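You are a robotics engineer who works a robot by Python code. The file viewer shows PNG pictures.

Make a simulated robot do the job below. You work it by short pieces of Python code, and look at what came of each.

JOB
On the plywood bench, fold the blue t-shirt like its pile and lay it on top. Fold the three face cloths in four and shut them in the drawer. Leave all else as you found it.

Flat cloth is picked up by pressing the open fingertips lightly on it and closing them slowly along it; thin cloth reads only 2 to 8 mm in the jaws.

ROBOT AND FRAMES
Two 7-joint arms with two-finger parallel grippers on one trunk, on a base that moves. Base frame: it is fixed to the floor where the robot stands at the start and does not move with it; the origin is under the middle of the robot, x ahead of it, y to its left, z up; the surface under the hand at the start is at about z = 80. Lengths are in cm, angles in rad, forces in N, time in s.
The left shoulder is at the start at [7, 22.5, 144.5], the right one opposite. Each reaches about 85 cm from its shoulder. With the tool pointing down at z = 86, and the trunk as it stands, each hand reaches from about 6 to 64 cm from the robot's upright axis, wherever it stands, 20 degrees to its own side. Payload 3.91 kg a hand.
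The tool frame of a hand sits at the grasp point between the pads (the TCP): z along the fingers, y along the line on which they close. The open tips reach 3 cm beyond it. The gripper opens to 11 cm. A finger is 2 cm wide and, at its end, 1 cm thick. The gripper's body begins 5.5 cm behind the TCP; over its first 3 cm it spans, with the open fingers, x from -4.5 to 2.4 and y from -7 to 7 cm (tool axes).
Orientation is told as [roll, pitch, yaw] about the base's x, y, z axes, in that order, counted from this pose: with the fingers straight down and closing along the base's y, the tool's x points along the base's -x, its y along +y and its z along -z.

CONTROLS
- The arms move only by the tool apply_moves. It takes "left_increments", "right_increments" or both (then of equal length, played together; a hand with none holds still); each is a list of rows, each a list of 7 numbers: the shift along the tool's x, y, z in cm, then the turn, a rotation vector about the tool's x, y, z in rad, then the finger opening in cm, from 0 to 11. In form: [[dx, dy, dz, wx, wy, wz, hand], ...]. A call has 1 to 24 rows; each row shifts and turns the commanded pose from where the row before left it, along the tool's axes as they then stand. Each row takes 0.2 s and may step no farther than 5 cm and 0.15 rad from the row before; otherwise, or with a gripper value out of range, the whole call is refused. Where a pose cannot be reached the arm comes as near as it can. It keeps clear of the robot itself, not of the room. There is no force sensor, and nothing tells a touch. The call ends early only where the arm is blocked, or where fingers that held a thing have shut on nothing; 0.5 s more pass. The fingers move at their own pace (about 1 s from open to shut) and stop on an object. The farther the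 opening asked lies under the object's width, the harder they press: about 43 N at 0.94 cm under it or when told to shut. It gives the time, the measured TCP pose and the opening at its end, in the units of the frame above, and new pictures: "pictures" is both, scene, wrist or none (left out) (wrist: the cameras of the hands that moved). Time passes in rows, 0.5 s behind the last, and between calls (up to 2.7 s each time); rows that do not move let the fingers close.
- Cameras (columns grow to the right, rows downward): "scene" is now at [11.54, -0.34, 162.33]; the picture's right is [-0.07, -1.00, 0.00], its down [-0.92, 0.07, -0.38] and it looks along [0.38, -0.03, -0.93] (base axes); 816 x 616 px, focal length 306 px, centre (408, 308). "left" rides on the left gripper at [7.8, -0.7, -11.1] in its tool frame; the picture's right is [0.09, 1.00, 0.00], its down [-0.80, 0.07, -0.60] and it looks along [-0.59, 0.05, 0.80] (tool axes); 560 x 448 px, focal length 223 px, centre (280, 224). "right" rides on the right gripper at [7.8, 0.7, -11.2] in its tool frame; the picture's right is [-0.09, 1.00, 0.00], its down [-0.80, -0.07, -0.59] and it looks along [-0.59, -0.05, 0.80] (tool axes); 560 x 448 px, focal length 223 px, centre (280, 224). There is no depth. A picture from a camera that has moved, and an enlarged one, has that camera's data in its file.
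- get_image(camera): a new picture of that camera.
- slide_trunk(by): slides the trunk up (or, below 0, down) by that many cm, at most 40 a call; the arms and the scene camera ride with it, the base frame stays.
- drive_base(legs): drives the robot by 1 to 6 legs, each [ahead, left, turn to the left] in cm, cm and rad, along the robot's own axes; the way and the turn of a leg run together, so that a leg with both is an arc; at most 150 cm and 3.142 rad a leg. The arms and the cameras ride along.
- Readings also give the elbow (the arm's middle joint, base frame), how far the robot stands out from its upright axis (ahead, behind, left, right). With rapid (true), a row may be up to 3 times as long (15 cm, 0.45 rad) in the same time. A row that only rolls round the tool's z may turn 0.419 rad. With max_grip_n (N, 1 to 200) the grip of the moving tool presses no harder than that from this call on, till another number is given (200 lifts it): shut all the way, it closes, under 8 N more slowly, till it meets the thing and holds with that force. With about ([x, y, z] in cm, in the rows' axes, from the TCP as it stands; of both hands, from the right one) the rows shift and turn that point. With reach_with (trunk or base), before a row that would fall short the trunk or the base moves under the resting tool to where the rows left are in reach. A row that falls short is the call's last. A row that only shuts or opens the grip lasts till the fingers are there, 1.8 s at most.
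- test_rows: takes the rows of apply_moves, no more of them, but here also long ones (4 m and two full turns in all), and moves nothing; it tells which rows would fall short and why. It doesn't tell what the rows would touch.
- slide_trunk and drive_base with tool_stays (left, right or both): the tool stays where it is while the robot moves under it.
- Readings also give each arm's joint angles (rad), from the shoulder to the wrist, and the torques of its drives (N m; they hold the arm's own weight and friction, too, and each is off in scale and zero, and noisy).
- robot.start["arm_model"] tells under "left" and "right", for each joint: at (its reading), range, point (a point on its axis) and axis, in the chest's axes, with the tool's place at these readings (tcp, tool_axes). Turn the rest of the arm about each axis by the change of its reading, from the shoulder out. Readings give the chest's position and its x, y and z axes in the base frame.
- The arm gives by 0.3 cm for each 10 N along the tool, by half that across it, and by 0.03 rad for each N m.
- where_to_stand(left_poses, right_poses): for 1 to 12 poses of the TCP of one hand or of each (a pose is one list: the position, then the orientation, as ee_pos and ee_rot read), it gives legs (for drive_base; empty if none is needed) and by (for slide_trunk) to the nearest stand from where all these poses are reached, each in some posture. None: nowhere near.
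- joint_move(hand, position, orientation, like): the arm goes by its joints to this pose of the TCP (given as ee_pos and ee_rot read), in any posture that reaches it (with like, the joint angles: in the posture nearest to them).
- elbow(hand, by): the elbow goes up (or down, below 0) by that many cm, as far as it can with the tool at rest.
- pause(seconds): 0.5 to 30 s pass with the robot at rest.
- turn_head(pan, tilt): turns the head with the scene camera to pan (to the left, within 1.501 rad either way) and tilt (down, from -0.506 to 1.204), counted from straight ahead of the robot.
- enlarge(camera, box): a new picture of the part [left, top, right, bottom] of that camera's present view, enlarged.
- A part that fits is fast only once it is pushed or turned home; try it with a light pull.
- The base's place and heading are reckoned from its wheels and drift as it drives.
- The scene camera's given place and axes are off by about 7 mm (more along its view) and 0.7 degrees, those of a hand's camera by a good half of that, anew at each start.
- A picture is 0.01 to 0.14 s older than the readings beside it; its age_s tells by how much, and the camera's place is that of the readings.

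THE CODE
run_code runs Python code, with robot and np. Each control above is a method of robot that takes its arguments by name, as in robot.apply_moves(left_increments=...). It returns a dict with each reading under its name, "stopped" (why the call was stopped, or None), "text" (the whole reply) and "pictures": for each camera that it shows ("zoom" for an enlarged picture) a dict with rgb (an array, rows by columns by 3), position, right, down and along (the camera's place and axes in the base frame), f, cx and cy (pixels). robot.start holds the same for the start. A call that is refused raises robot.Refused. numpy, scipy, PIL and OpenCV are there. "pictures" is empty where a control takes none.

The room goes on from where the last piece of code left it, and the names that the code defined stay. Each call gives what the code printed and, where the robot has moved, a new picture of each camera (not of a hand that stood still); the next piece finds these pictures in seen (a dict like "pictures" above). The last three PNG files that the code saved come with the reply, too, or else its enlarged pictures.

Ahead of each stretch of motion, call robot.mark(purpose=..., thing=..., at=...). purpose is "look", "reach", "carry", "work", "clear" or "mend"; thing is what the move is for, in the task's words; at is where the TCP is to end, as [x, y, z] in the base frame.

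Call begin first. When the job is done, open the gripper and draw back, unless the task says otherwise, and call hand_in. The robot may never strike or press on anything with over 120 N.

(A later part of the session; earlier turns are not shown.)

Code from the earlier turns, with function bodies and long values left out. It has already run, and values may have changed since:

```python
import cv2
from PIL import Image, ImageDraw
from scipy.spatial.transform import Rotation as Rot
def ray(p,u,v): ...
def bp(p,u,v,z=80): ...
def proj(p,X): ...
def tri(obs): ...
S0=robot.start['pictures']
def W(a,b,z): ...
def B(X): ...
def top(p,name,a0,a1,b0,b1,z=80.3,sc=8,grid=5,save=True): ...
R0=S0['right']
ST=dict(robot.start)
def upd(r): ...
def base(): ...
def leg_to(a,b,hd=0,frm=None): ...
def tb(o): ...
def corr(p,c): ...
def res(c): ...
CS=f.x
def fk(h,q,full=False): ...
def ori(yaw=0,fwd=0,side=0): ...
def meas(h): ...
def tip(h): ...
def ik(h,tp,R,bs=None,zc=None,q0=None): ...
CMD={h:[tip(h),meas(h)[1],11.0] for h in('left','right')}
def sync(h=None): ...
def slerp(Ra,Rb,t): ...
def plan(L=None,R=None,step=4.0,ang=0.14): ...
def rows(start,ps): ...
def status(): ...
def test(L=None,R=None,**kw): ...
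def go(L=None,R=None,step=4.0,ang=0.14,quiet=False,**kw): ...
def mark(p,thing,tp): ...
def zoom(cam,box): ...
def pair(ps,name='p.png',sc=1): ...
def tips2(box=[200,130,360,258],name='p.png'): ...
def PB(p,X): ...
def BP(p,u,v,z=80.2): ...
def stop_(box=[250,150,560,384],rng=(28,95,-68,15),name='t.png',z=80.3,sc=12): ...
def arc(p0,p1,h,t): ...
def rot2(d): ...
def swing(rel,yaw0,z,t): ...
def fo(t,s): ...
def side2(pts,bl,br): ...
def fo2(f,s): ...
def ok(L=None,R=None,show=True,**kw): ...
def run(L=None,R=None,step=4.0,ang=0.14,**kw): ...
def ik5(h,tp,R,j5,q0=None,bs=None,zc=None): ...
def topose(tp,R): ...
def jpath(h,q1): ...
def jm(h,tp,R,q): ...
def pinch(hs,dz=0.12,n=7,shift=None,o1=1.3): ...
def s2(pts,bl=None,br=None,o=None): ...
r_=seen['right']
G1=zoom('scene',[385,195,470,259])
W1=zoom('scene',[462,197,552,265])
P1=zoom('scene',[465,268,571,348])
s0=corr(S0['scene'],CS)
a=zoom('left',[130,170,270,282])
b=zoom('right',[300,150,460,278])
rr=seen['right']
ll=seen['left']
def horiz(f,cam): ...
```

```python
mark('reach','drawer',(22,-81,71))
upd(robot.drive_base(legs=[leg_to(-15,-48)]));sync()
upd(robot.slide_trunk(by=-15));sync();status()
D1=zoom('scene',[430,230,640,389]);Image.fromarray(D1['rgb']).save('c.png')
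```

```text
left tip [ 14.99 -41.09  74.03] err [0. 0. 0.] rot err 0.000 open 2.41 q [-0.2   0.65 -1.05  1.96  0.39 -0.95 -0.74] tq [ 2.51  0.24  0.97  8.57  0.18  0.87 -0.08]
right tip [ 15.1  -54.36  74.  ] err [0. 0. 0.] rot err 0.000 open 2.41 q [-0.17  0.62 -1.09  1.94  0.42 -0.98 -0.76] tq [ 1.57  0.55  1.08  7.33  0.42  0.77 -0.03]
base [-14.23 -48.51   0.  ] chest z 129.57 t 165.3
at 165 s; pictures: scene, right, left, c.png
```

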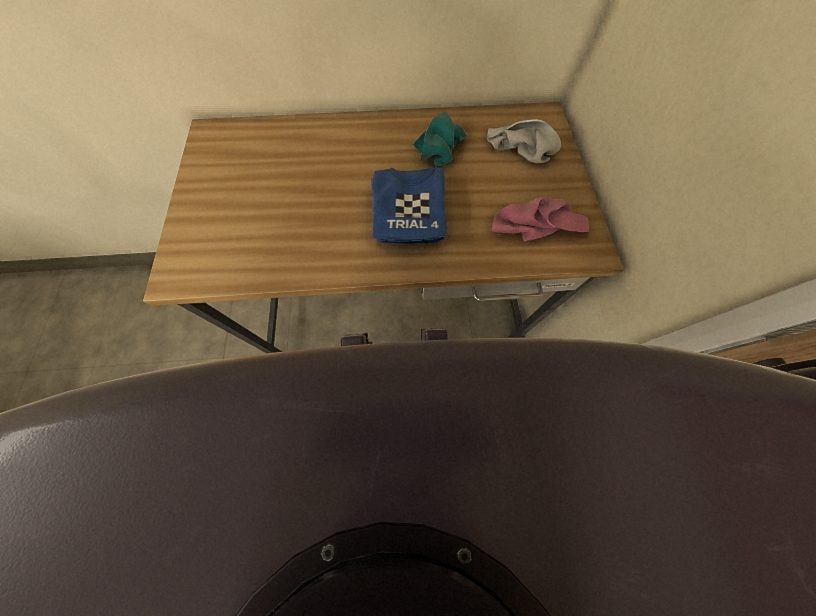

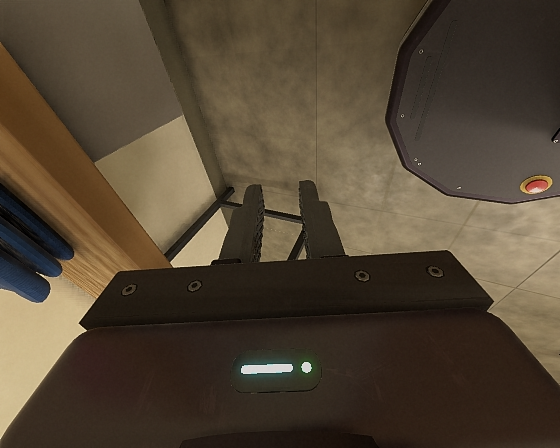

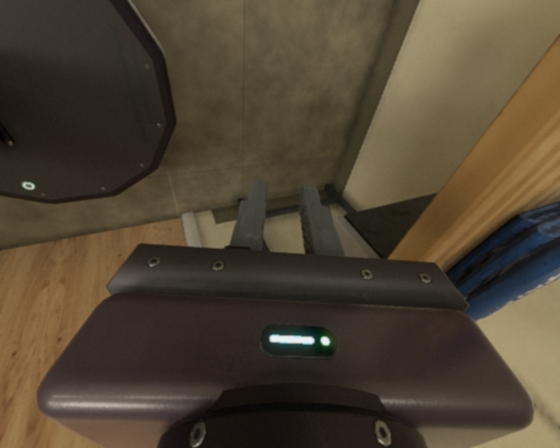

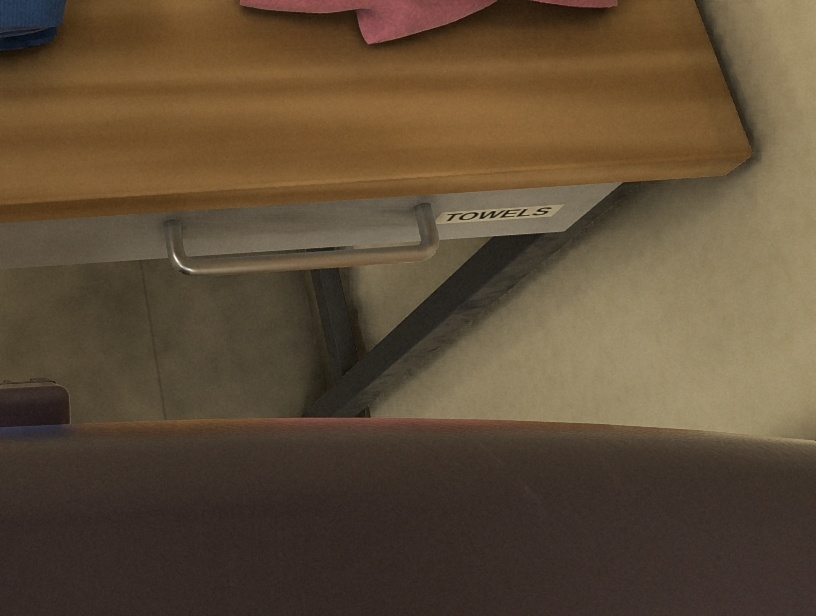

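```python
tb([(s0,564.5,282.5),(R0,50,188),(D1,183,267)])
tb([(s0,604,262.5),(D1,431,254)])
sc=corr(seen['scene'],CS)
for z in (69,70,71): print(z,BP(D1,183,267,z),BP(D1,310,262,z),BP(D1,431,254,z),'roots',BP(D1,172,226,z),BP(D1,424,210,z))
print('edge',BP(D1,750,155,80),BP(D1,300,186,80),BP(sc,146,296,80))
for z in (63,64,65,66):print('front bottom',z,BP(D1,565,231,z),BP(sc,423,299,z))
G2=zoom('scene',[398,106,483,170]);Image.fromarray(G2['rgb']).save('g.png')
W2=zoom('scene',[478,108,572,179]);Image.fromarray(W2['rgb']).save('w.png')
P2=zoom('scene',[485,178,597,262]);Image.fromarray(P2['rgb']).save('k.png')
```

```text
[ 27.69 -70.02  72.09] [0.7  0.4  0.31]
[ 28.41 -88.37  70.47] [0.55 0.55]
69 [ 28.74 -70.65  69.  ] [ 28.48 -79.87  69.  ] [ 28.49 -88.76  69.  ] roots [ 32.05 -70.36  69.  ] [ 32.03 -89.08  69.  ]
70 [ 28.32 -70.37  70.  ] [ 28.06 -79.48  70.  ] [ 28.07 -88.25  70.  ] roots [ 31.59 -70.08  70.  ] [ 31.56 -88.56  70.  ]
71 [ 27.9  -70.09  71.  ] [ 27.65 -79.08  71.  ] [ 27.65 -87.74  71.  ] roots [ 31.12 -69.81  71.  ] [ 31.1  -88.05  71.  ]
edge [  29.33 -105.36   80.  ] [ 29.17 -75.92  80.  ] [30.54 11.85 80.  ]
front bottom 63 [  32.2  -102.81   63.  ] [ 32.4  -56.12  63.  ]
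front bottom 64 [  31.77 -102.17   64.  ] [ 31.97 -56.03  64.  ]
front bottom 65 [  31.34 -101.53   65.  ] [ 31.53 -55.95  65.  ]
front bottom 66 [  30.91 -100.89   66.  ] [ 31.1  -55.86  66.  ]
at 165 s; pictures: g.png, w.png, k.png
```

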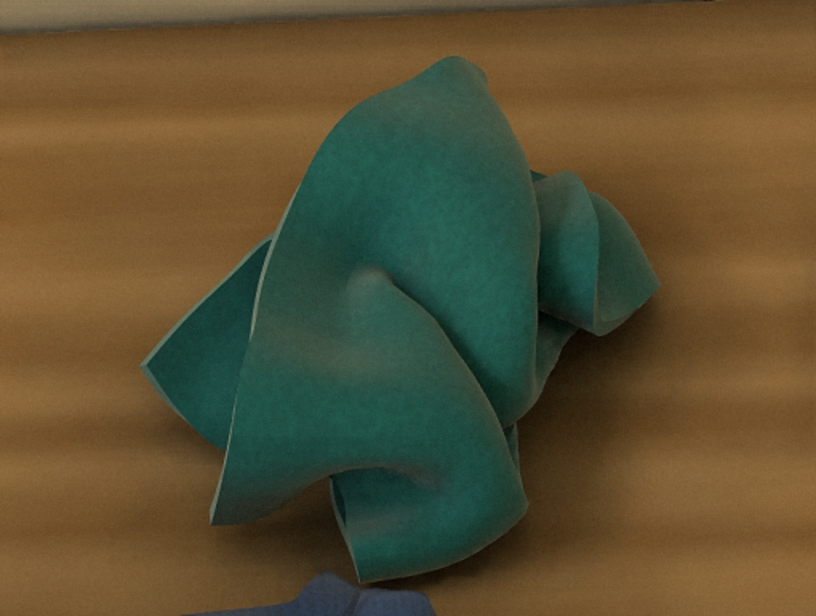

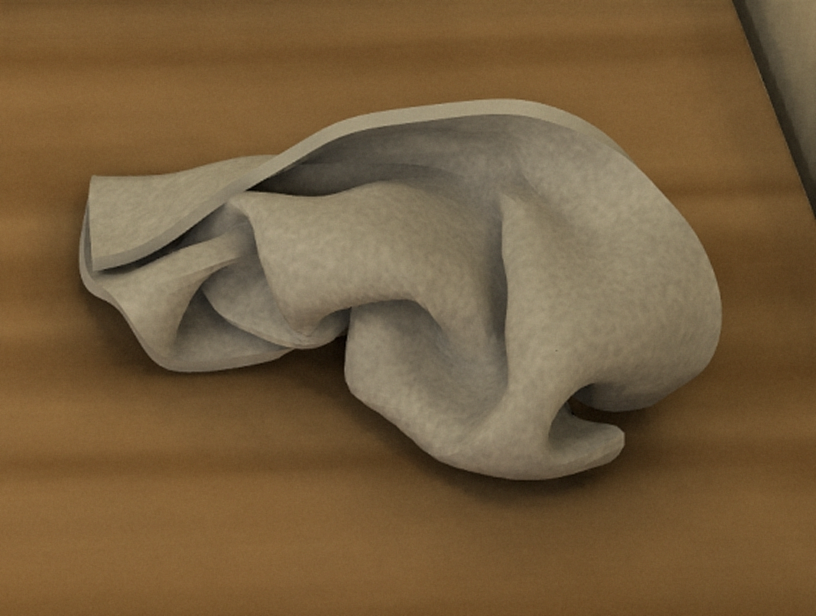

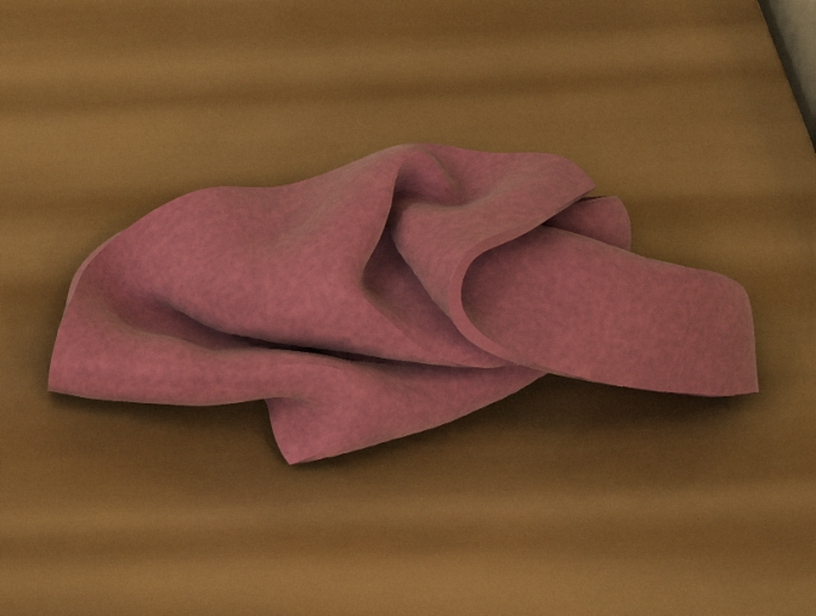

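```python
OH=ori(90,fwd=68)
Rw=[((17,-68,75),ori(90,fwd=48,side=3),5),((22,-79,73.0),OH,6)]
print(ok(None,Rw+[((29.3,-79,70.4),OH,6),((3,-79,70.4),OH,6)]))
run(None,Rw);print(B(ST['right_elbow']))
D2=zoom('scene',[430,230,640,389]);Image.fromarray(D2['rgb']).save('c.png')
```

```text
True
left tip [ 15.08 -41.2   73.95] err [ 0.09 -0.11 -0.08] rot err 0.000 open 2.41 q [-0.2   0.65 -1.05  1.96  0.39 -0.95 -0.74] tq [ 2.01  0.82  1.27  8.91  0.4   0.75 -0.16]
right tip [ 21.96 -78.94  72.94] err [-0.04  0.06 -0.06] rot err 0.005 open 6.02 q [-0.24  0.84 -1.13  1.45  1.01 -0.04 -0.62] tq [ 1.47  5.11  1.55  4.03  1.69  0.94 -0.13]
base [-14.23 -48.51   0.  ] chest z 129.57 t 167.8
[-11.9  -92.01 108.7 ]
at 168 s; pictures: scene, right, c.png
```

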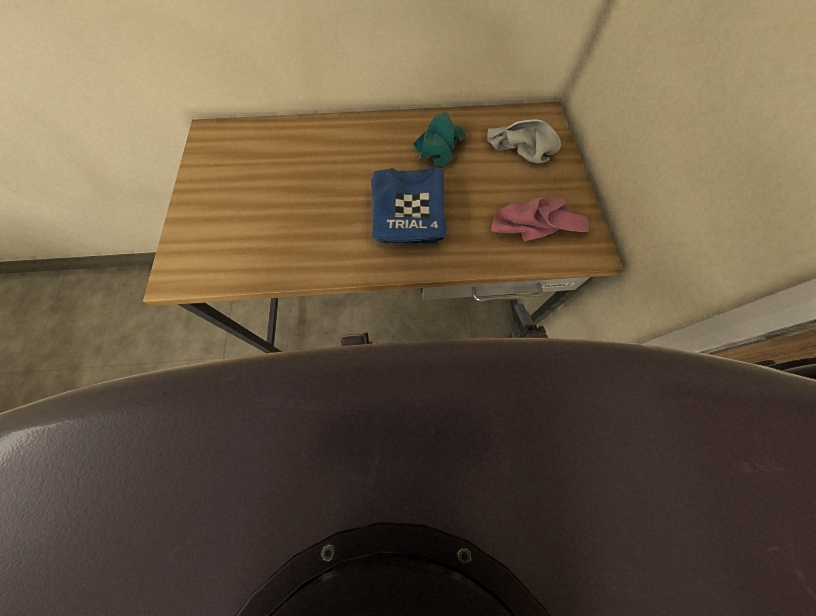

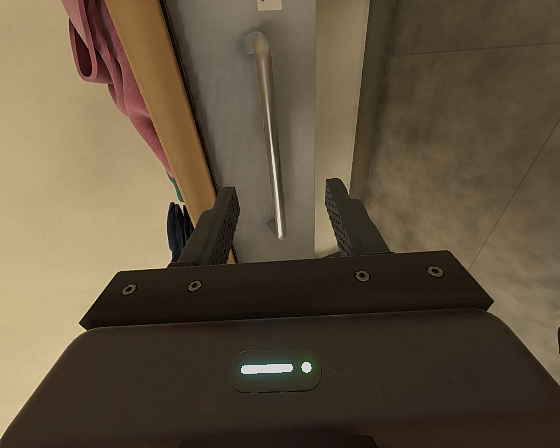

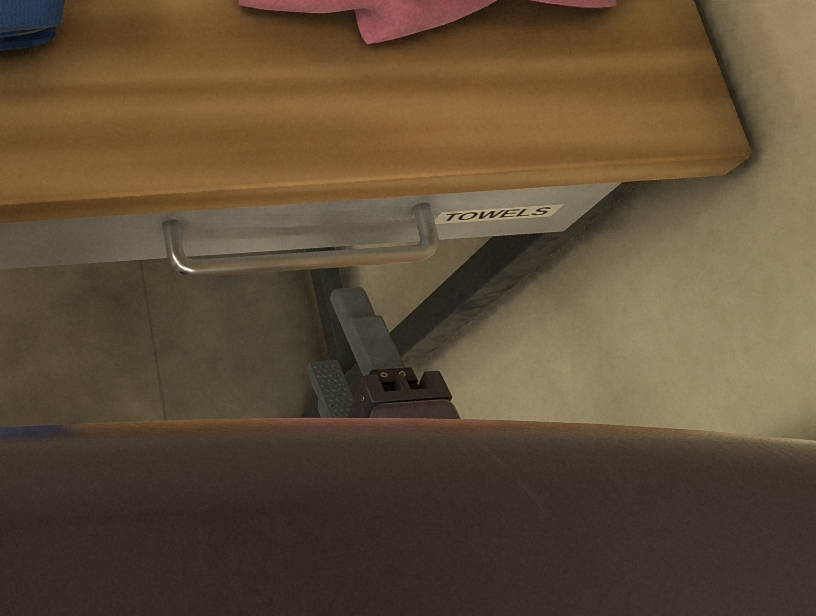

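```python
rr=seen['right']
X1=B(tri([(rr,281,237),(D2,183,267)])[0]);X2=B(tri([(rr,263,45),(D2,431,254)])[0]);print(X1,X2)
tb([(rr,253,42),(D2,424,210)])
HB=(X1+X2)/2;print(HB)
tp=HB+1.5*OH[:,2];tp[1]=-79
mark('reach','drawer',tp)
run(None,[(tp,OH,4.5,3)])
b=zoom('right',[180,110,380,270]);pair([b])
```

```text
[ 27.76 -70.05  71.23] [ 27.6  -87.7   71.06]
[ 31.21 -88.16  70.67] [0.1 0.1]
[ 27.68 -78.87  71.14]
left tip [ 15.06 -41.2   73.97] err [ 0.07 -0.11 -0.06] rot err 0.000 open 2.41 q [-0.2   0.65 -1.05  1.96  0.39 -0.95 -0.74] tq [ 1.91  0.75  1.01  8.41  0.25  0.76 -0.11]
right tip [ 29.02 -78.93  70.57] err [-0.05  0.07 -0.01] rot err 0.004 open 4.52 q [-0.07  0.74 -1.11  1.27  0.87 -0.04 -0.57] tq [ 3.26  5.3   2.41  4.13  1.62  0.72 -0.1 ]
base [-14.23 -48.51   0.  ] chest z 129.49 t 169.0
at 169 s; pictures: scene, right, p.png
```

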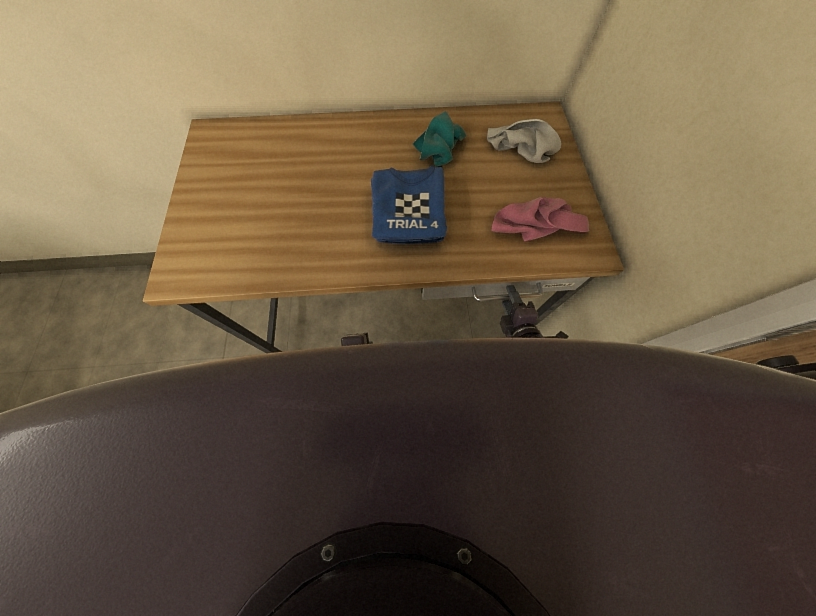

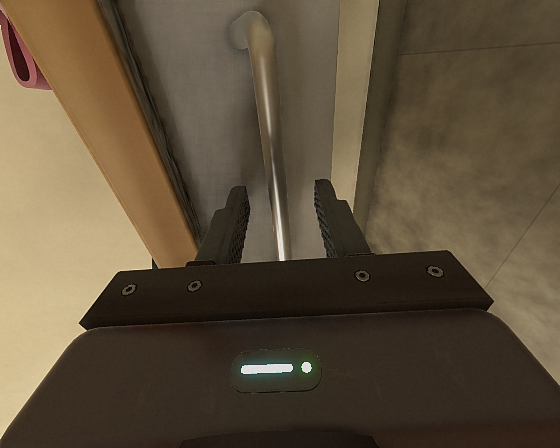

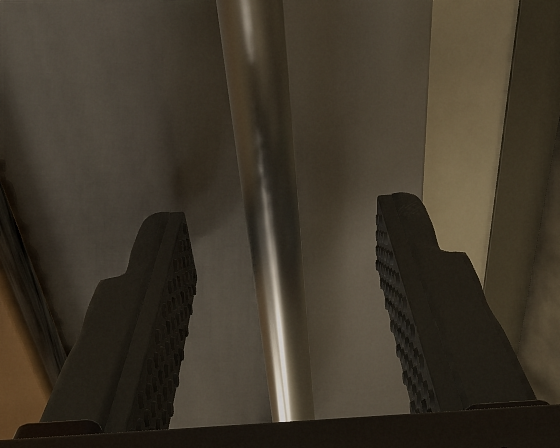

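```python
mark('work','drawer',tp-[25,0,0])
go(None,[(None,None,0),(tp-[3,0,0],None,0,4)])
if ST['right_opening']>0.5 and np.linalg.norm(tip('right')-CMD['right'][0])<0.8:
    go(None,[(tp-[20,0,0],None,0,9)])
print(B(ST['right_elbow']))
D2=zoom('scene',[400,230,640,411]);Image.fromarray(D2['rgb']).save('c.png')
```

```text
left tip [ 15.11 -41.16  73.94] err [ 0.12 -0.07 -0.09] rot err 0.000 open 2.41 q [-0.2   0.65 -1.05  1.96  0.39 -0.95 -0.75] tq [ 2.39  0.22  1.4   8.85  0.3   0.74 -0.05]
right tip [ 26.59 -78.89  70.72] err [0.52 0.11 0.14] rot err 0.007 open 1.16 q [-0.13  0.75 -1.11  1.29  0.93 -0.01 -0.58] tq [-1.18  5.41 -0.21  2.05  1.29 -0.18 -0.05]
base [-14.23 -48.5    0.  ] chest z 129.48 t 171.2
left tip [ 15.07 -41.19  73.95] err [ 0.08 -0.11 -0.08] rot err 0.000 open 2.41 q [-0.2   0.65 -1.05  1.96  0.39 -0.95 -0.74] tq [ 2.18  0.14  1.59  8.64  0.29  0.7  -0.05]
right tip [  9.54 -78.9   70.72] err [0.48 0.1  0.14] rot err 0.012 open 1.16 q [-0.43  0.74 -1.2   1.28  1.26  0.13 -0.56] tq [-4.95  4.58 -2.52  1.95  0.74 -0.19 -0.01]
base [-14.23 -48.51   0.  ] chest z 129.54 t 173.4
[-16.67 -89.68 108.  ]
at 173 s; pictures: scene, right, c.png
```

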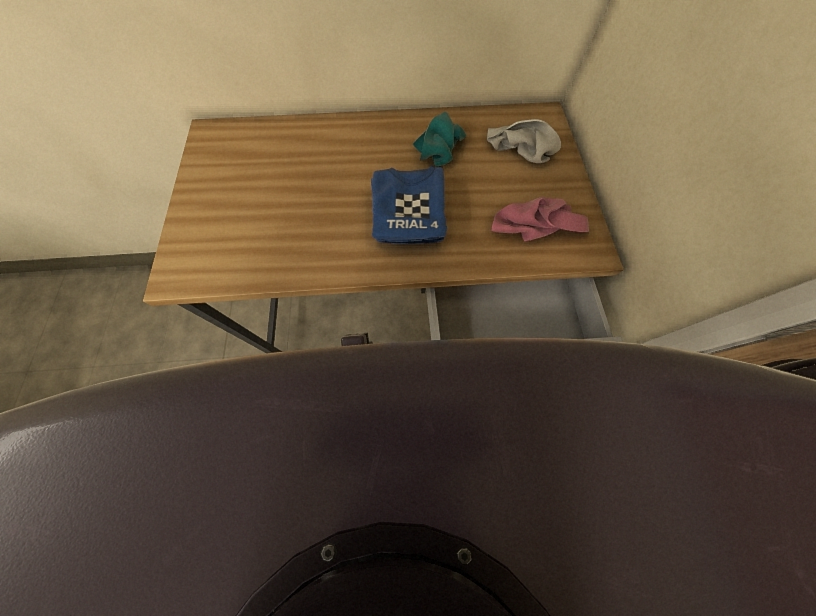

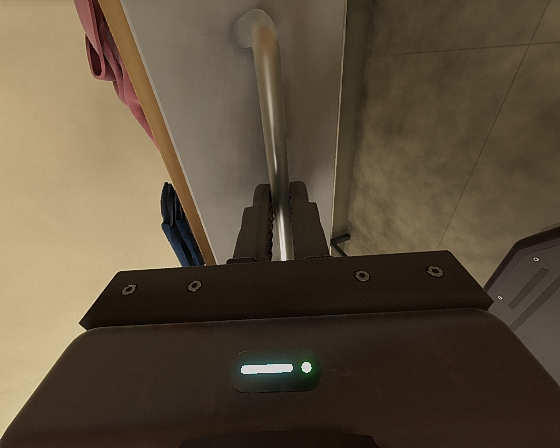

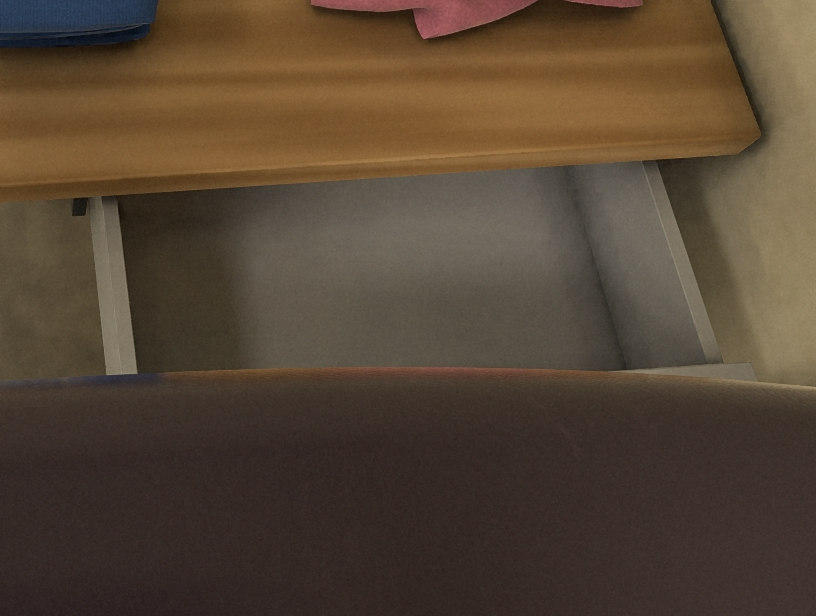

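```python
mark('work','drawer',tp-[28.5,0,0])
for d in (24.5,28.5):
    run(None,[(tp-[d,0,0],None,0,3)])
    if abs(tip('right')[0]-CMD['right'][0][0])>0.9: break
print(B(ST['right_elbow']))
for z in (74,75,76): print(z,BP(D2,117,200,z),BP(D2,136,373,z),BP(D2,643,162,z),BP(D2,712,364,z))
for z in (64,65,66,67): print(z,BP(D2,568,168,z),BP(D2,626,368,z))
```

```text
left tip [ 15.07 -41.15  73.94] err [ 0.08 -0.06 -0.09] rot err 0.000 open 2.41 q [-0.2   0.65 -1.05  1.96  0.39 -0.95 -0.74] tq [ 2.4   0.28  1.38  8.83  0.27  0.77 -0.08]
right tip [  5.07 -78.91  70.73] err [0.51 0.09 0.15] rot err 0.016 open 1.16 q [-0.59  0.68 -1.03  1.26  1.24  0.29 -0.58] tq [-6.83  3.38 -2.83  0.98  0.37 -0.74 -0.18]
base [-14.23 -48.51   0.  ] chest z 129.5 t 174.4
left tip [ 15.09 -41.17  73.95] err [ 0.11 -0.09 -0.08] rot err 0.000 open 2.41 q [-0.2   0.65 -1.05  1.96  0.39 -0.95 -0.74] tq [ 2.1   0.42  1.19  9.06  0.38  0.73 -0.13]
right tip [  1.14 -78.92  70.73] err [0.58 0.08 0.15] rot err 0.018 open 1.16 q [-0.72  0.61 -0.9   1.22  1.23  0.43 -0.59] tq [-8.5   2.1  -3.3  -0.31 -0.1  -0.48 -0.07]
base [-14.23 -48.51   0.  ] chest z 129.46 t 175.4
[-23.5  -86.54 109.4 ]
74 [ 30.35 -58.5   74.  ] [ 16.34 -58.42  74.  ] [  30.69 -100.43   74.  ] [  14.   -100.59   74.  ]
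75 [ 29.87 -58.37  75.  ] [ 16.05 -58.29  75.  ] [ 30.21 -99.73  75.  ] [ 13.75 -99.88  75.  ]
76 [ 29.4  -58.24  76.  ] [ 15.77 -58.16  76.  ] [ 29.73 -99.03  76.  ] [ 13.5  -99.18  76.  ]
64 [  35.35 -100.56   64.  ] [  16.66 -100.4    64.  ]
65 [ 34.87 -99.94  65.  ] [ 16.41 -99.78  65.  ]
66 [ 34.39 -99.32  66.  ] [ 16.16 -99.16  66.  ]
67 [ 33.92 -98.7   67.  ] [ 15.91 -98.54  67.  ]
at 175 s; pictures: scene, right
```

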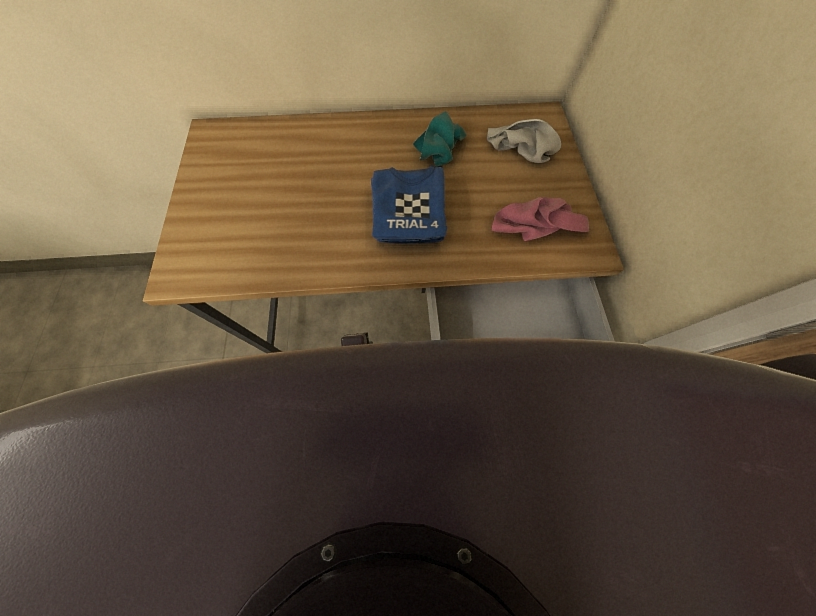

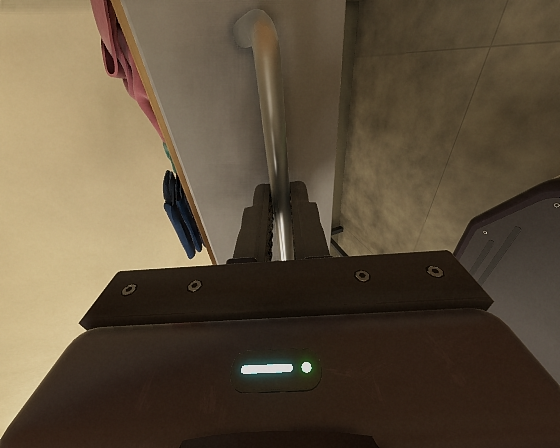

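```python
tb([(P1,593,226),(P2,595,190)]);tb([(P1,66,404),(P2,49,390)]);tb([(P1,299,483),(P2,291,464)]);tb([(P1,755,408),(P2,758,392)]);tb([(P1,420,161),(P2,412,144)])
print('green');tb([(G1,225,495),(G2,212,524)]);tb([(G1,161,350),(G2,142,366)]);tb([(G1,365,554),(G2,360,582)])
print('white');tb([(W1,96,245),(W2,92,265)]);tb([(W1,99,137),(W2,92,177)])
DH=tip('right').copy()
mark('clear','drawer',DH-[5,0,-2])
run(None,[(DH,OH,4),(DH-5*OH[:,2],OH,4,3)])
mark('reach','pink face cloth',(45,-88,95))
upd(robot.slide_trunk(by=15));sync();status()
```

```text
[ 45.92 -92.59  85.89] [0.03 0.03]
[ 42.14 -74.01  81.48] [0.03 0.03]
[ 38.59 -81.98  81.31] [0.01 0.01]
[ 40.02 -98.8   81.87] [0.02 0.02]
[ 49.49 -87.59  84.54] [0.03 0.03]
green
[ 67.6  -57.61  81.76] [0.03 0.03]
[ 71.96 -55.84  83.66] [0.05 0.05]
[ 65.21 -61.87  81.54] [0.07 0.07]
white
[ 73.83 -78.37  82.66] [0.05 0.05]
[ 79.15 -79.49  81.77] [0.03 0.03]
left tip [ 15.02 -41.19  73.98] err [ 0.03 -0.1  -0.05] rot err 0.000 open 2.41 q [-0.2   0.65 -1.05  1.96  0.39 -0.95 -0.74] tq [ 2.31  0.71  1.23  9.24  0.34  0.78 -0.12]
right tip [ -3.47 -78.84  72.54] err [ 0.02  0.07 -0.07] rot err 0.005 open 3.94 q [-0.84  0.6  -0.85  1.26  1.26  0.49 -0.6 ] tq [-5.25  3.25 -1.39  2.47  1.51  0.76 -0.1 ]
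base [-14.23 -48.51   0.  ] chest z 129.51 t 177.2
left tip [ 14.96 -41.17  88.88] err [0. 0. 0.] rot err 0.000 open 2.41 q [-0.2   0.65 -1.05  1.96  0.39 -0.95 -0.74] tq [ 1.8   0.56  1.33  9.22  0.24  0.57 -0.07]
right tip [ -3.47 -78.87  87.48] err [0. 0. 0.] rot err 0.000 open 3.94 q [-0.84  0.6  -0.85  1.26  1.25  0.5  -0.6 ] tq [-5.52  3.25 -1.44  2.56  1.66  0.77 -0.16]
base [-14.23 -48.51   0.  ] chest z 144.48 t 179.6
at 180 s; pictures: scene, right, left
```

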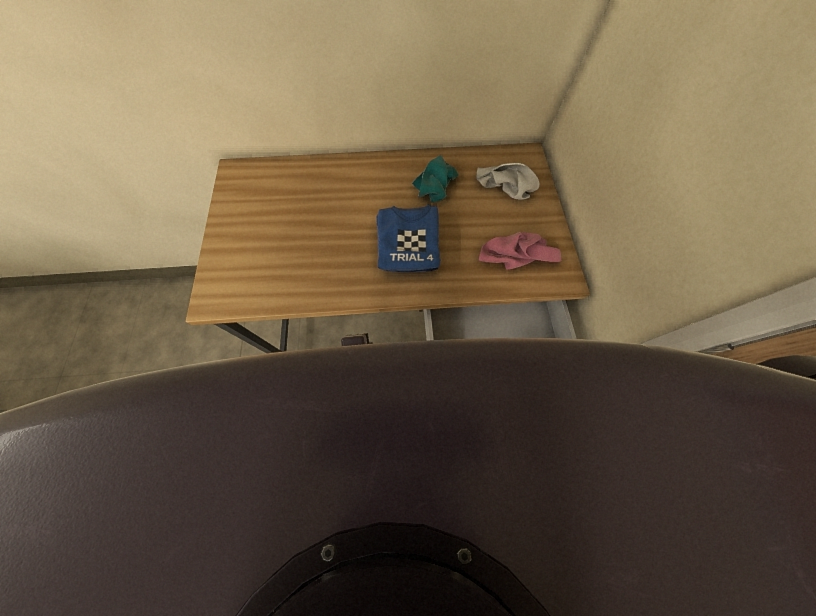

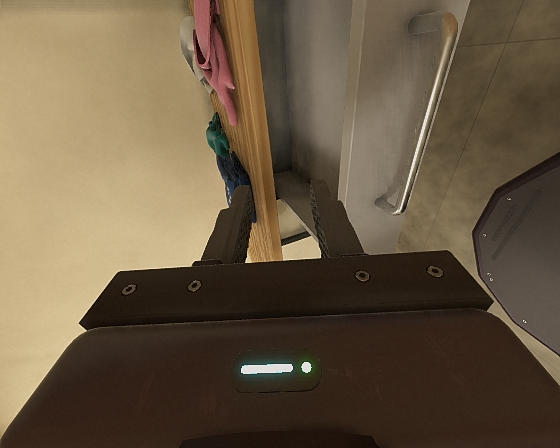

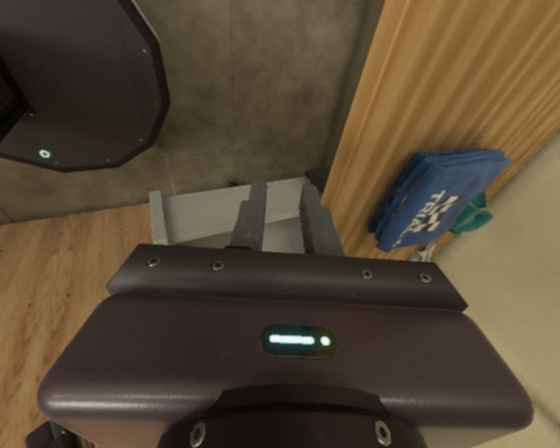

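```python
b=zoom('right',[140,0,300,128]);
Image.fromarray(np.rot90(b['rgb'],-1).copy()).resize((896,1120),Image.BICUBIC).save('c.png')
print(PB(b,(45.9,-92.6,85.9)))
P3=zoom('scene',[470,215,570,290]);Image.fromarray(P3['rgb']).save('k.png')
tb([(P1,462,335),(P2,461,285)]);tb([(P1,548,263),(P2,542,224)]);tb([(P1,608,224),(P2,612,197)]);tb([(P1,560,193),(P2,565,158)])
```

```text
[179.22 110.67]
[ 42.09 -86.89  86.12] [0.08 0.08]
[ 44.73 -90.64  85.7 ] [0.15 0.15]
[ 46.29 -93.65  85.03] [0.03 0.03]
[ 47.13 -91.64  86.18] [0.04 0.04]
at 180 s; pictures: c.png, k.png
```

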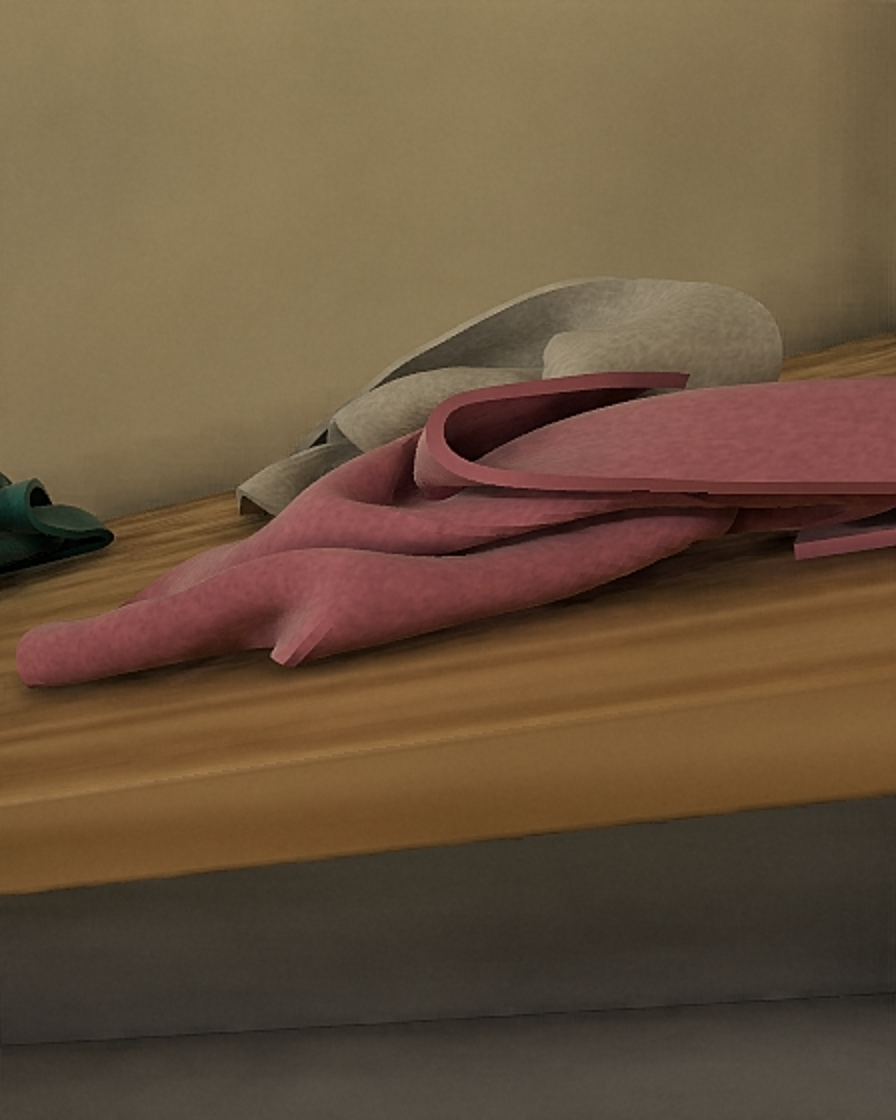

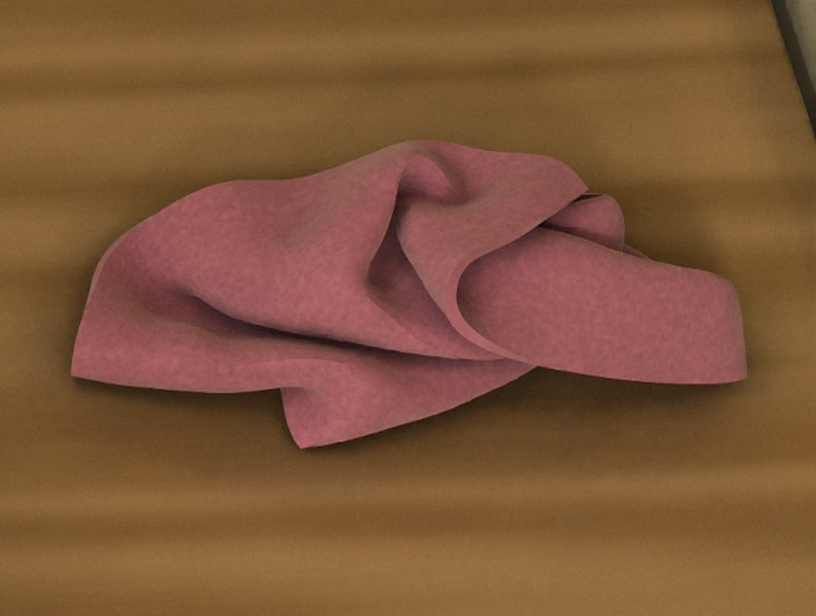

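```python
upd(robot.drive_base(legs=[leg_to(-1,-49)]));sync()
def Rz(d): return Rot.from_euler('z',d,degrees=True).as_matrix()
OP=Rz(14)@ori(90,fwd=68)
Rw=[((25,-86,91),Rz(6)@ori(90,fwd=68),3),((37.5,-91.5,88),OP,2.4)]
print(ik('right',(46,-89.6,85.9),OP))
run(None,Rw);print(B(ST['right_elbow']))
b=zoom('right',[180,90,380,250]);pair([b],sc=1.6)
P4=zoom('scene',[470,240,590,331]);Image.fromarray(P4['rgb']).save('k.png')
```

```text
(array([-0.04,  0.83, -0.87,  1.  ,  0.51,  0.44, -0.51]), 0.0013390439360410715)
left tip [ 28.18 -41.79  88.92] err [-0.12 -0.02  0.04] rot err 0.000 open 2.41 q [-0.2   0.65 -1.05  1.96  0.39 -0.95 -0.74] tq [ 2.23  0.42  1.3   9.06  0.3   0.67 -0.08]
right tip [ 37.44 -91.48  88.07] err [-0.06  0.02  0.07] rot err 0.007 open 2.52 q [-0.35  0.95 -0.73  1.21  0.64  0.46 -0.5 ] tq [ 1.56  8.43  3.1   2.51  1.75  0.63 -0.16]
base [ -1.39 -48.8   -0.  ] chest z 144.48 t 183.8
[  0.44 -95.08 126.7 ]
at 184 s; pictures: scene, right, left, p.png, k.png
```

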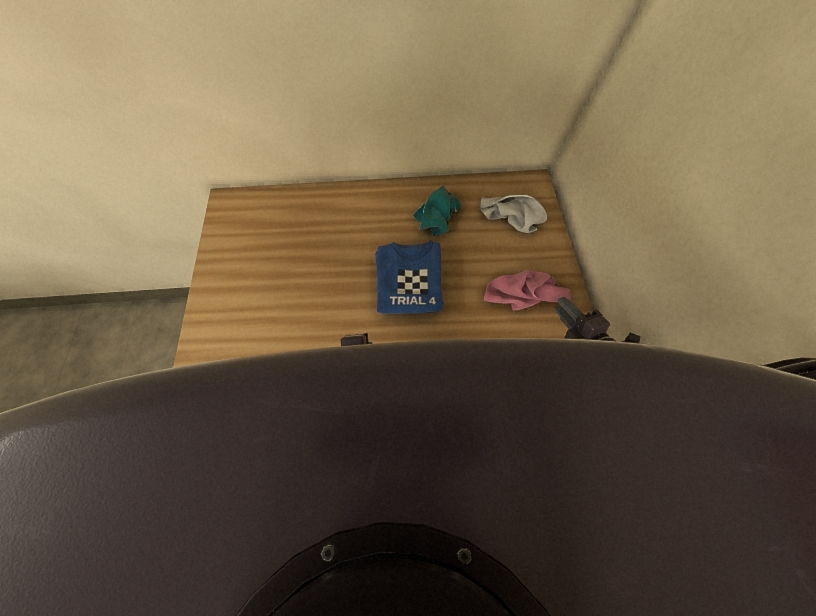

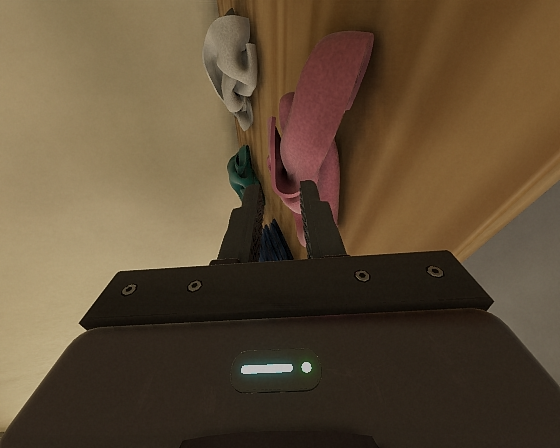

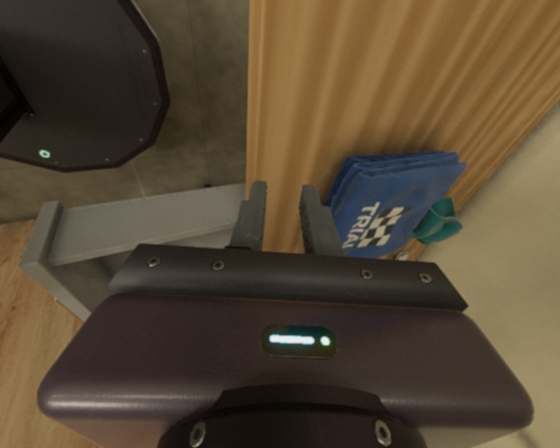

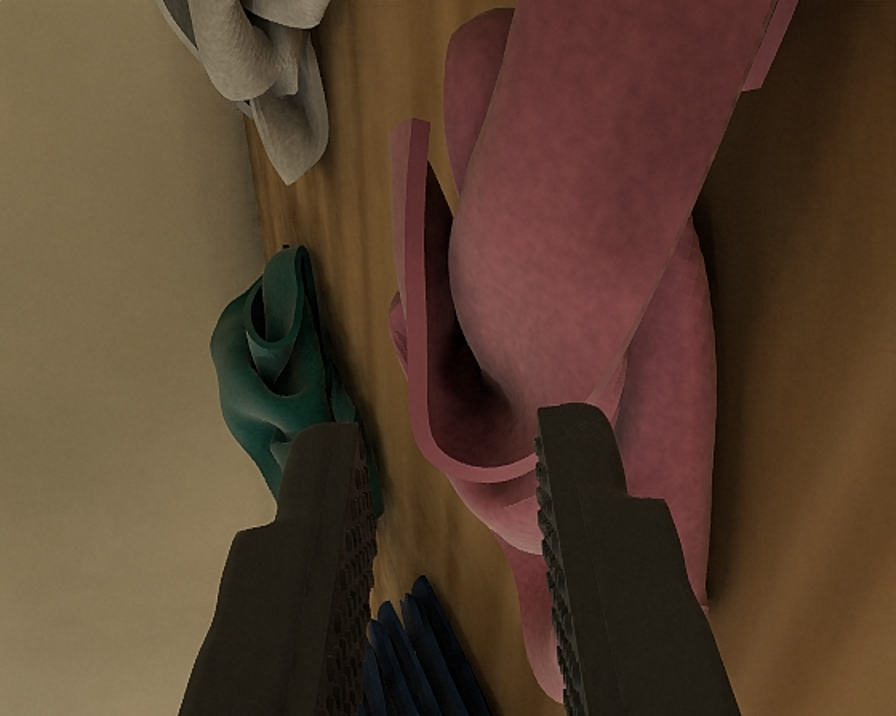

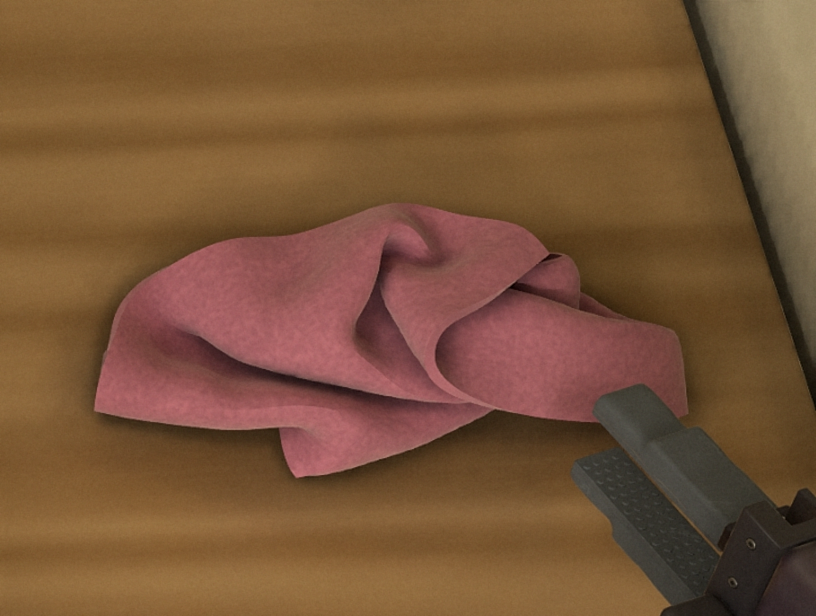

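```python
def T(o): 
    X,e=tri(o);return B(X)
tb([(b,412/1.6,120/1.6),(P4,549,253)])
tb([(b,412/1.6,420/1.6),(P4,437,338)])
Cn=T([(b,412/1.6,120/1.6),(P4,549,253)])
for uv in ((513,286),(480,308),(525,230),(490,219)): print(uv,BP(P4,*uv,Cn[2]))
```

```text
[ 46.42 -92.91  85.17] [0.05 0.05]
[ 42.95 -87.31  86.2 ] [0.53 0.53]
(513, 286) [ 45.05 -91.09  85.17]
(480, 308) [ 44.15 -89.48  85.17]
(525, 230) [ 47.6  -92.22  85.17]
(490, 219) [ 48.23 -90.88  85.17]
at 184 s; pictures: none, as the robot has not moved
```

```python
mark('reach','pink face cloth',(47,-90.9,85.5))
run(None,[((42.5,-91.9,86.0),OP,2.0,2),((45.2,-91.3,85.65),OP,2.0,2),((47.1,-90.85,85.4),OP,2.0,2)])
b=zoom('right',[210,120,350,232]);
P4=zoom('scene',[490,255,590,331]);pair([b,cv2.resize(P4['rgb'],(594,448))],sc=1.3)
```

```text
left tip [ 28.25 -41.82  88.9 ] err [-0.06 -0.04  0.02] rot err 0.000 open 2.41 q [-0.2   0.65 -1.05  1.96  0.39 -0.95 -0.74] tq [ 2.08  0.63  1.21  9.01  0.44  0.77 -0.12]
right tip [ 46.95 -90.82  85.45] err [-0.15  0.03  0.05] rot err 0.004 open 2.04 q [-0.03  0.79 -0.79  0.94  0.42  0.5  -0.57] tq [ 4.18  8.17  3.56  2.69  1.67  0.87 -0.09]
base [ -1.39 -48.8   -0.  ] chest z 144.48 t 186.1
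at 186 s; pictures: scene, right, p.png
```

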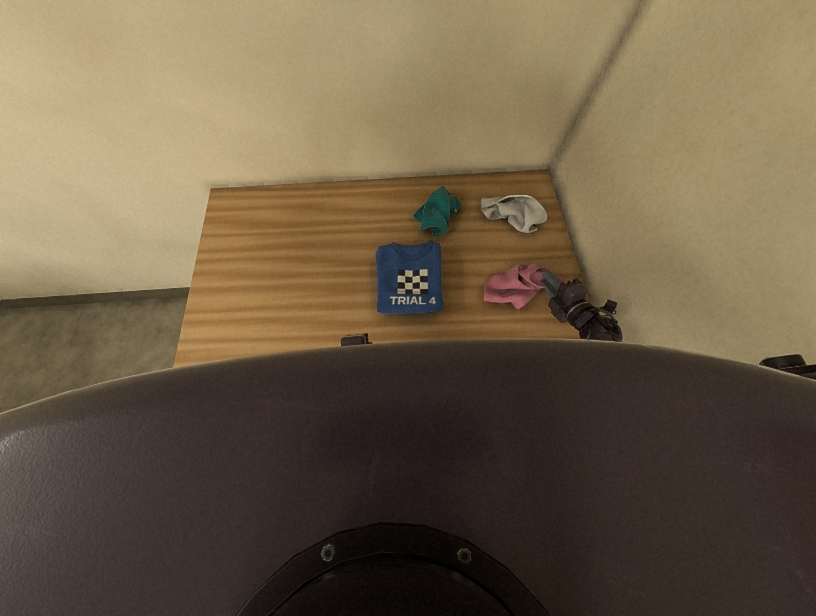

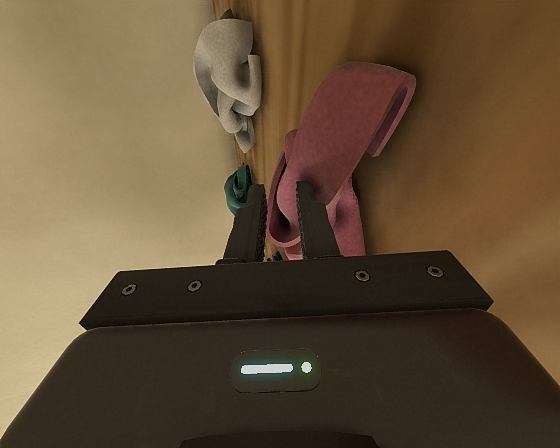

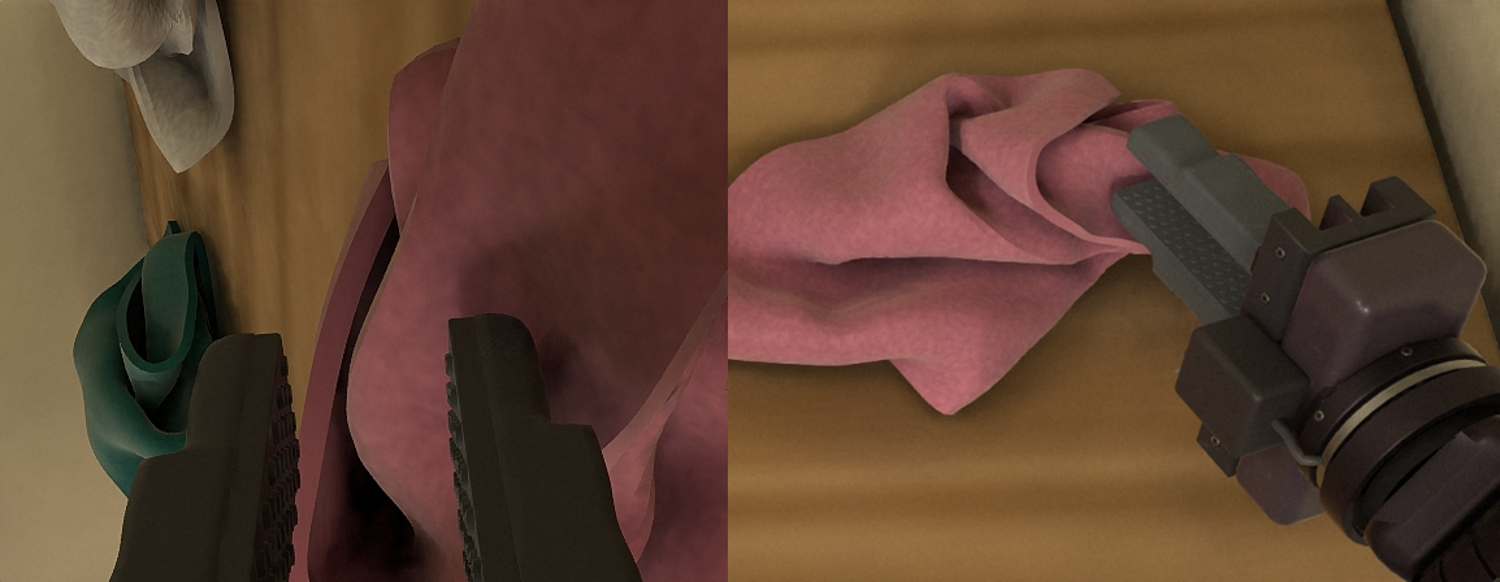

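```python
b=zoom('right',[230,130,370,280]);pair([b],'b.png',sc=1.6)
Image.fromarray(P4['rgb']).save('k.png')
def epi(p,u,v,q,zs=(84,85,86,87)): return [(z,PB(q,BP(p,u,v,z)).round()) for z in zs]
```

```text
at 186 s; pictures: b.png, k.png
```

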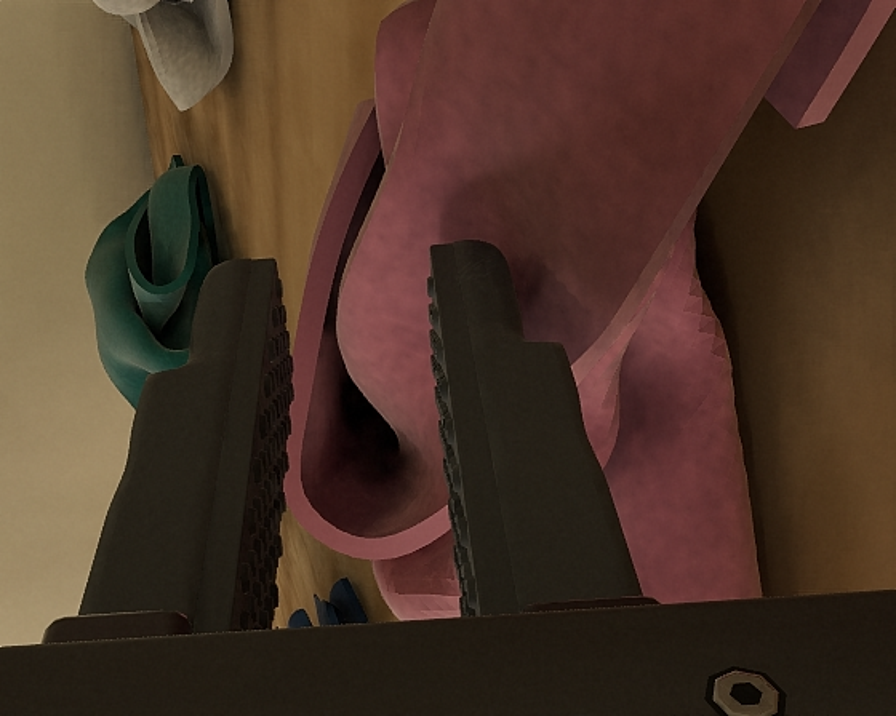

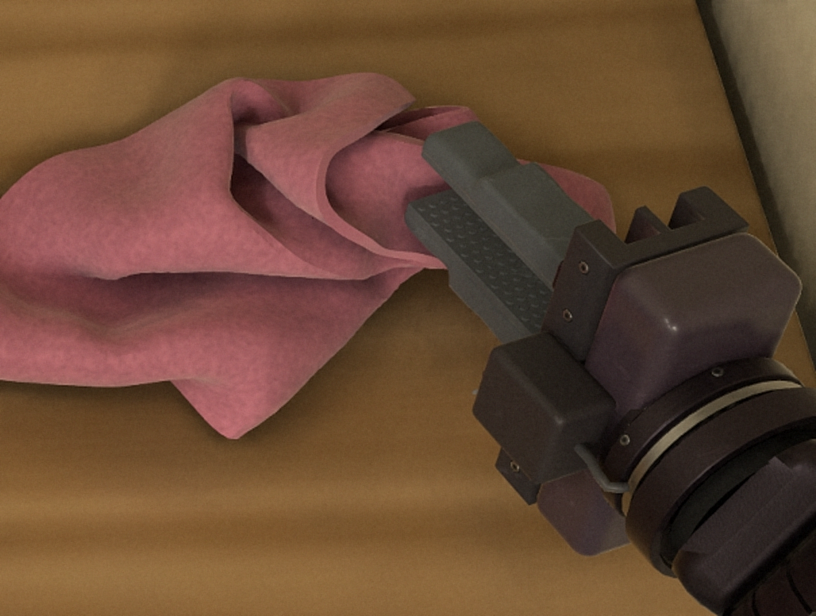

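```python
def curve3d(p,pts,q,poly,sq=1.0):
    poly=np.array(poly,float)/sq;dense=np.vstack([np.linspace(poly[i],poly[i+1],25) for i in range(len(poly)-1)])
    for u,v in pts:
        rs=[tri([(p,u,v),(q,*d)]) for d in dense];i=int(np.argmin([r[1][0] for r in rs]))
        print((u,v),B(rs[i][0]),'%.2f'%rs[i][1][0],(dense[i]*sq).round())
curve3d(P4,[(415,99),(380,125),(350,141),(330,155),(322,180),(325,205),(360,240)],b,[(366,100),(335,200),(312,300),(298,400),(292,480),(310,530),(370,549),(440,520)],1.6)
```

```text
(415, 99) [ 50.78 -91.74  83.58] 0.01 [366. 100.]
(380, 125) [ 48.92 -89.34  85.32] 0.00 [312. 300.]
(350, 141) [ 48.02 -87.81  85.98] 0.01 [298. 407.]
(330, 155) [ 47.34 -86.81  86.37] 0.00 [292. 477.]
(322, 180) [ 46.41 -86.33  86.34] 0.00 [312. 531.]
(325, 205) [ 45.73 -86.49  85.77] 0.01 [358. 545.]
(360, 240) [ 44.77 -87.88  84.79] 0.00 [437. 521.]
at 186 s; pictures: none, as the robot has not moved
```

```python
mark('mend','pink face cloth',(49.3,-89.5,83.6))
O2=Rz(10)@ori(90,fwd=28)
Rw=[((46.8,-90.3,87.6),Rz(12)@ori(90,fwd=55),5,2),((48.8,-89.7,87),O2,5.6),((49.2,-89.5,83.7),O2,5.6,3)]
run(None,Rw);print(B(ST['right_elbow']))
b=zoom('right',[180,100,380,260]);pair([b],'b.png',sc=1.6)
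```

```text
left tip [ 28.25 -41.77  88.9 ] err [-0.05 -0.    0.02] rot err 0.000 open 2.41 q [-0.2   0.65 -1.05  1.96  0.39 -0.95 -0.74] tq [ 2.21  0.5   0.75  8.84  0.38  0.76 -0.17]
right tip [ 49.15 -89.5   83.93] err [-0.05  0.    0.23] rot err 0.005 open 5.58 q [ 0.29  0.94 -0.85  1.2  -0.42 -0.19 -0.47] tq [ 6.86  7.11  4.39  2.77  0.78  0.36 -0.1 ]
base [ -1.39 -48.81  -0.  ] chest z 144.49 t 188.3
[ 12.08 -94.75 126.8 ]
at 188 s; pictures: scene, right, b.png
```

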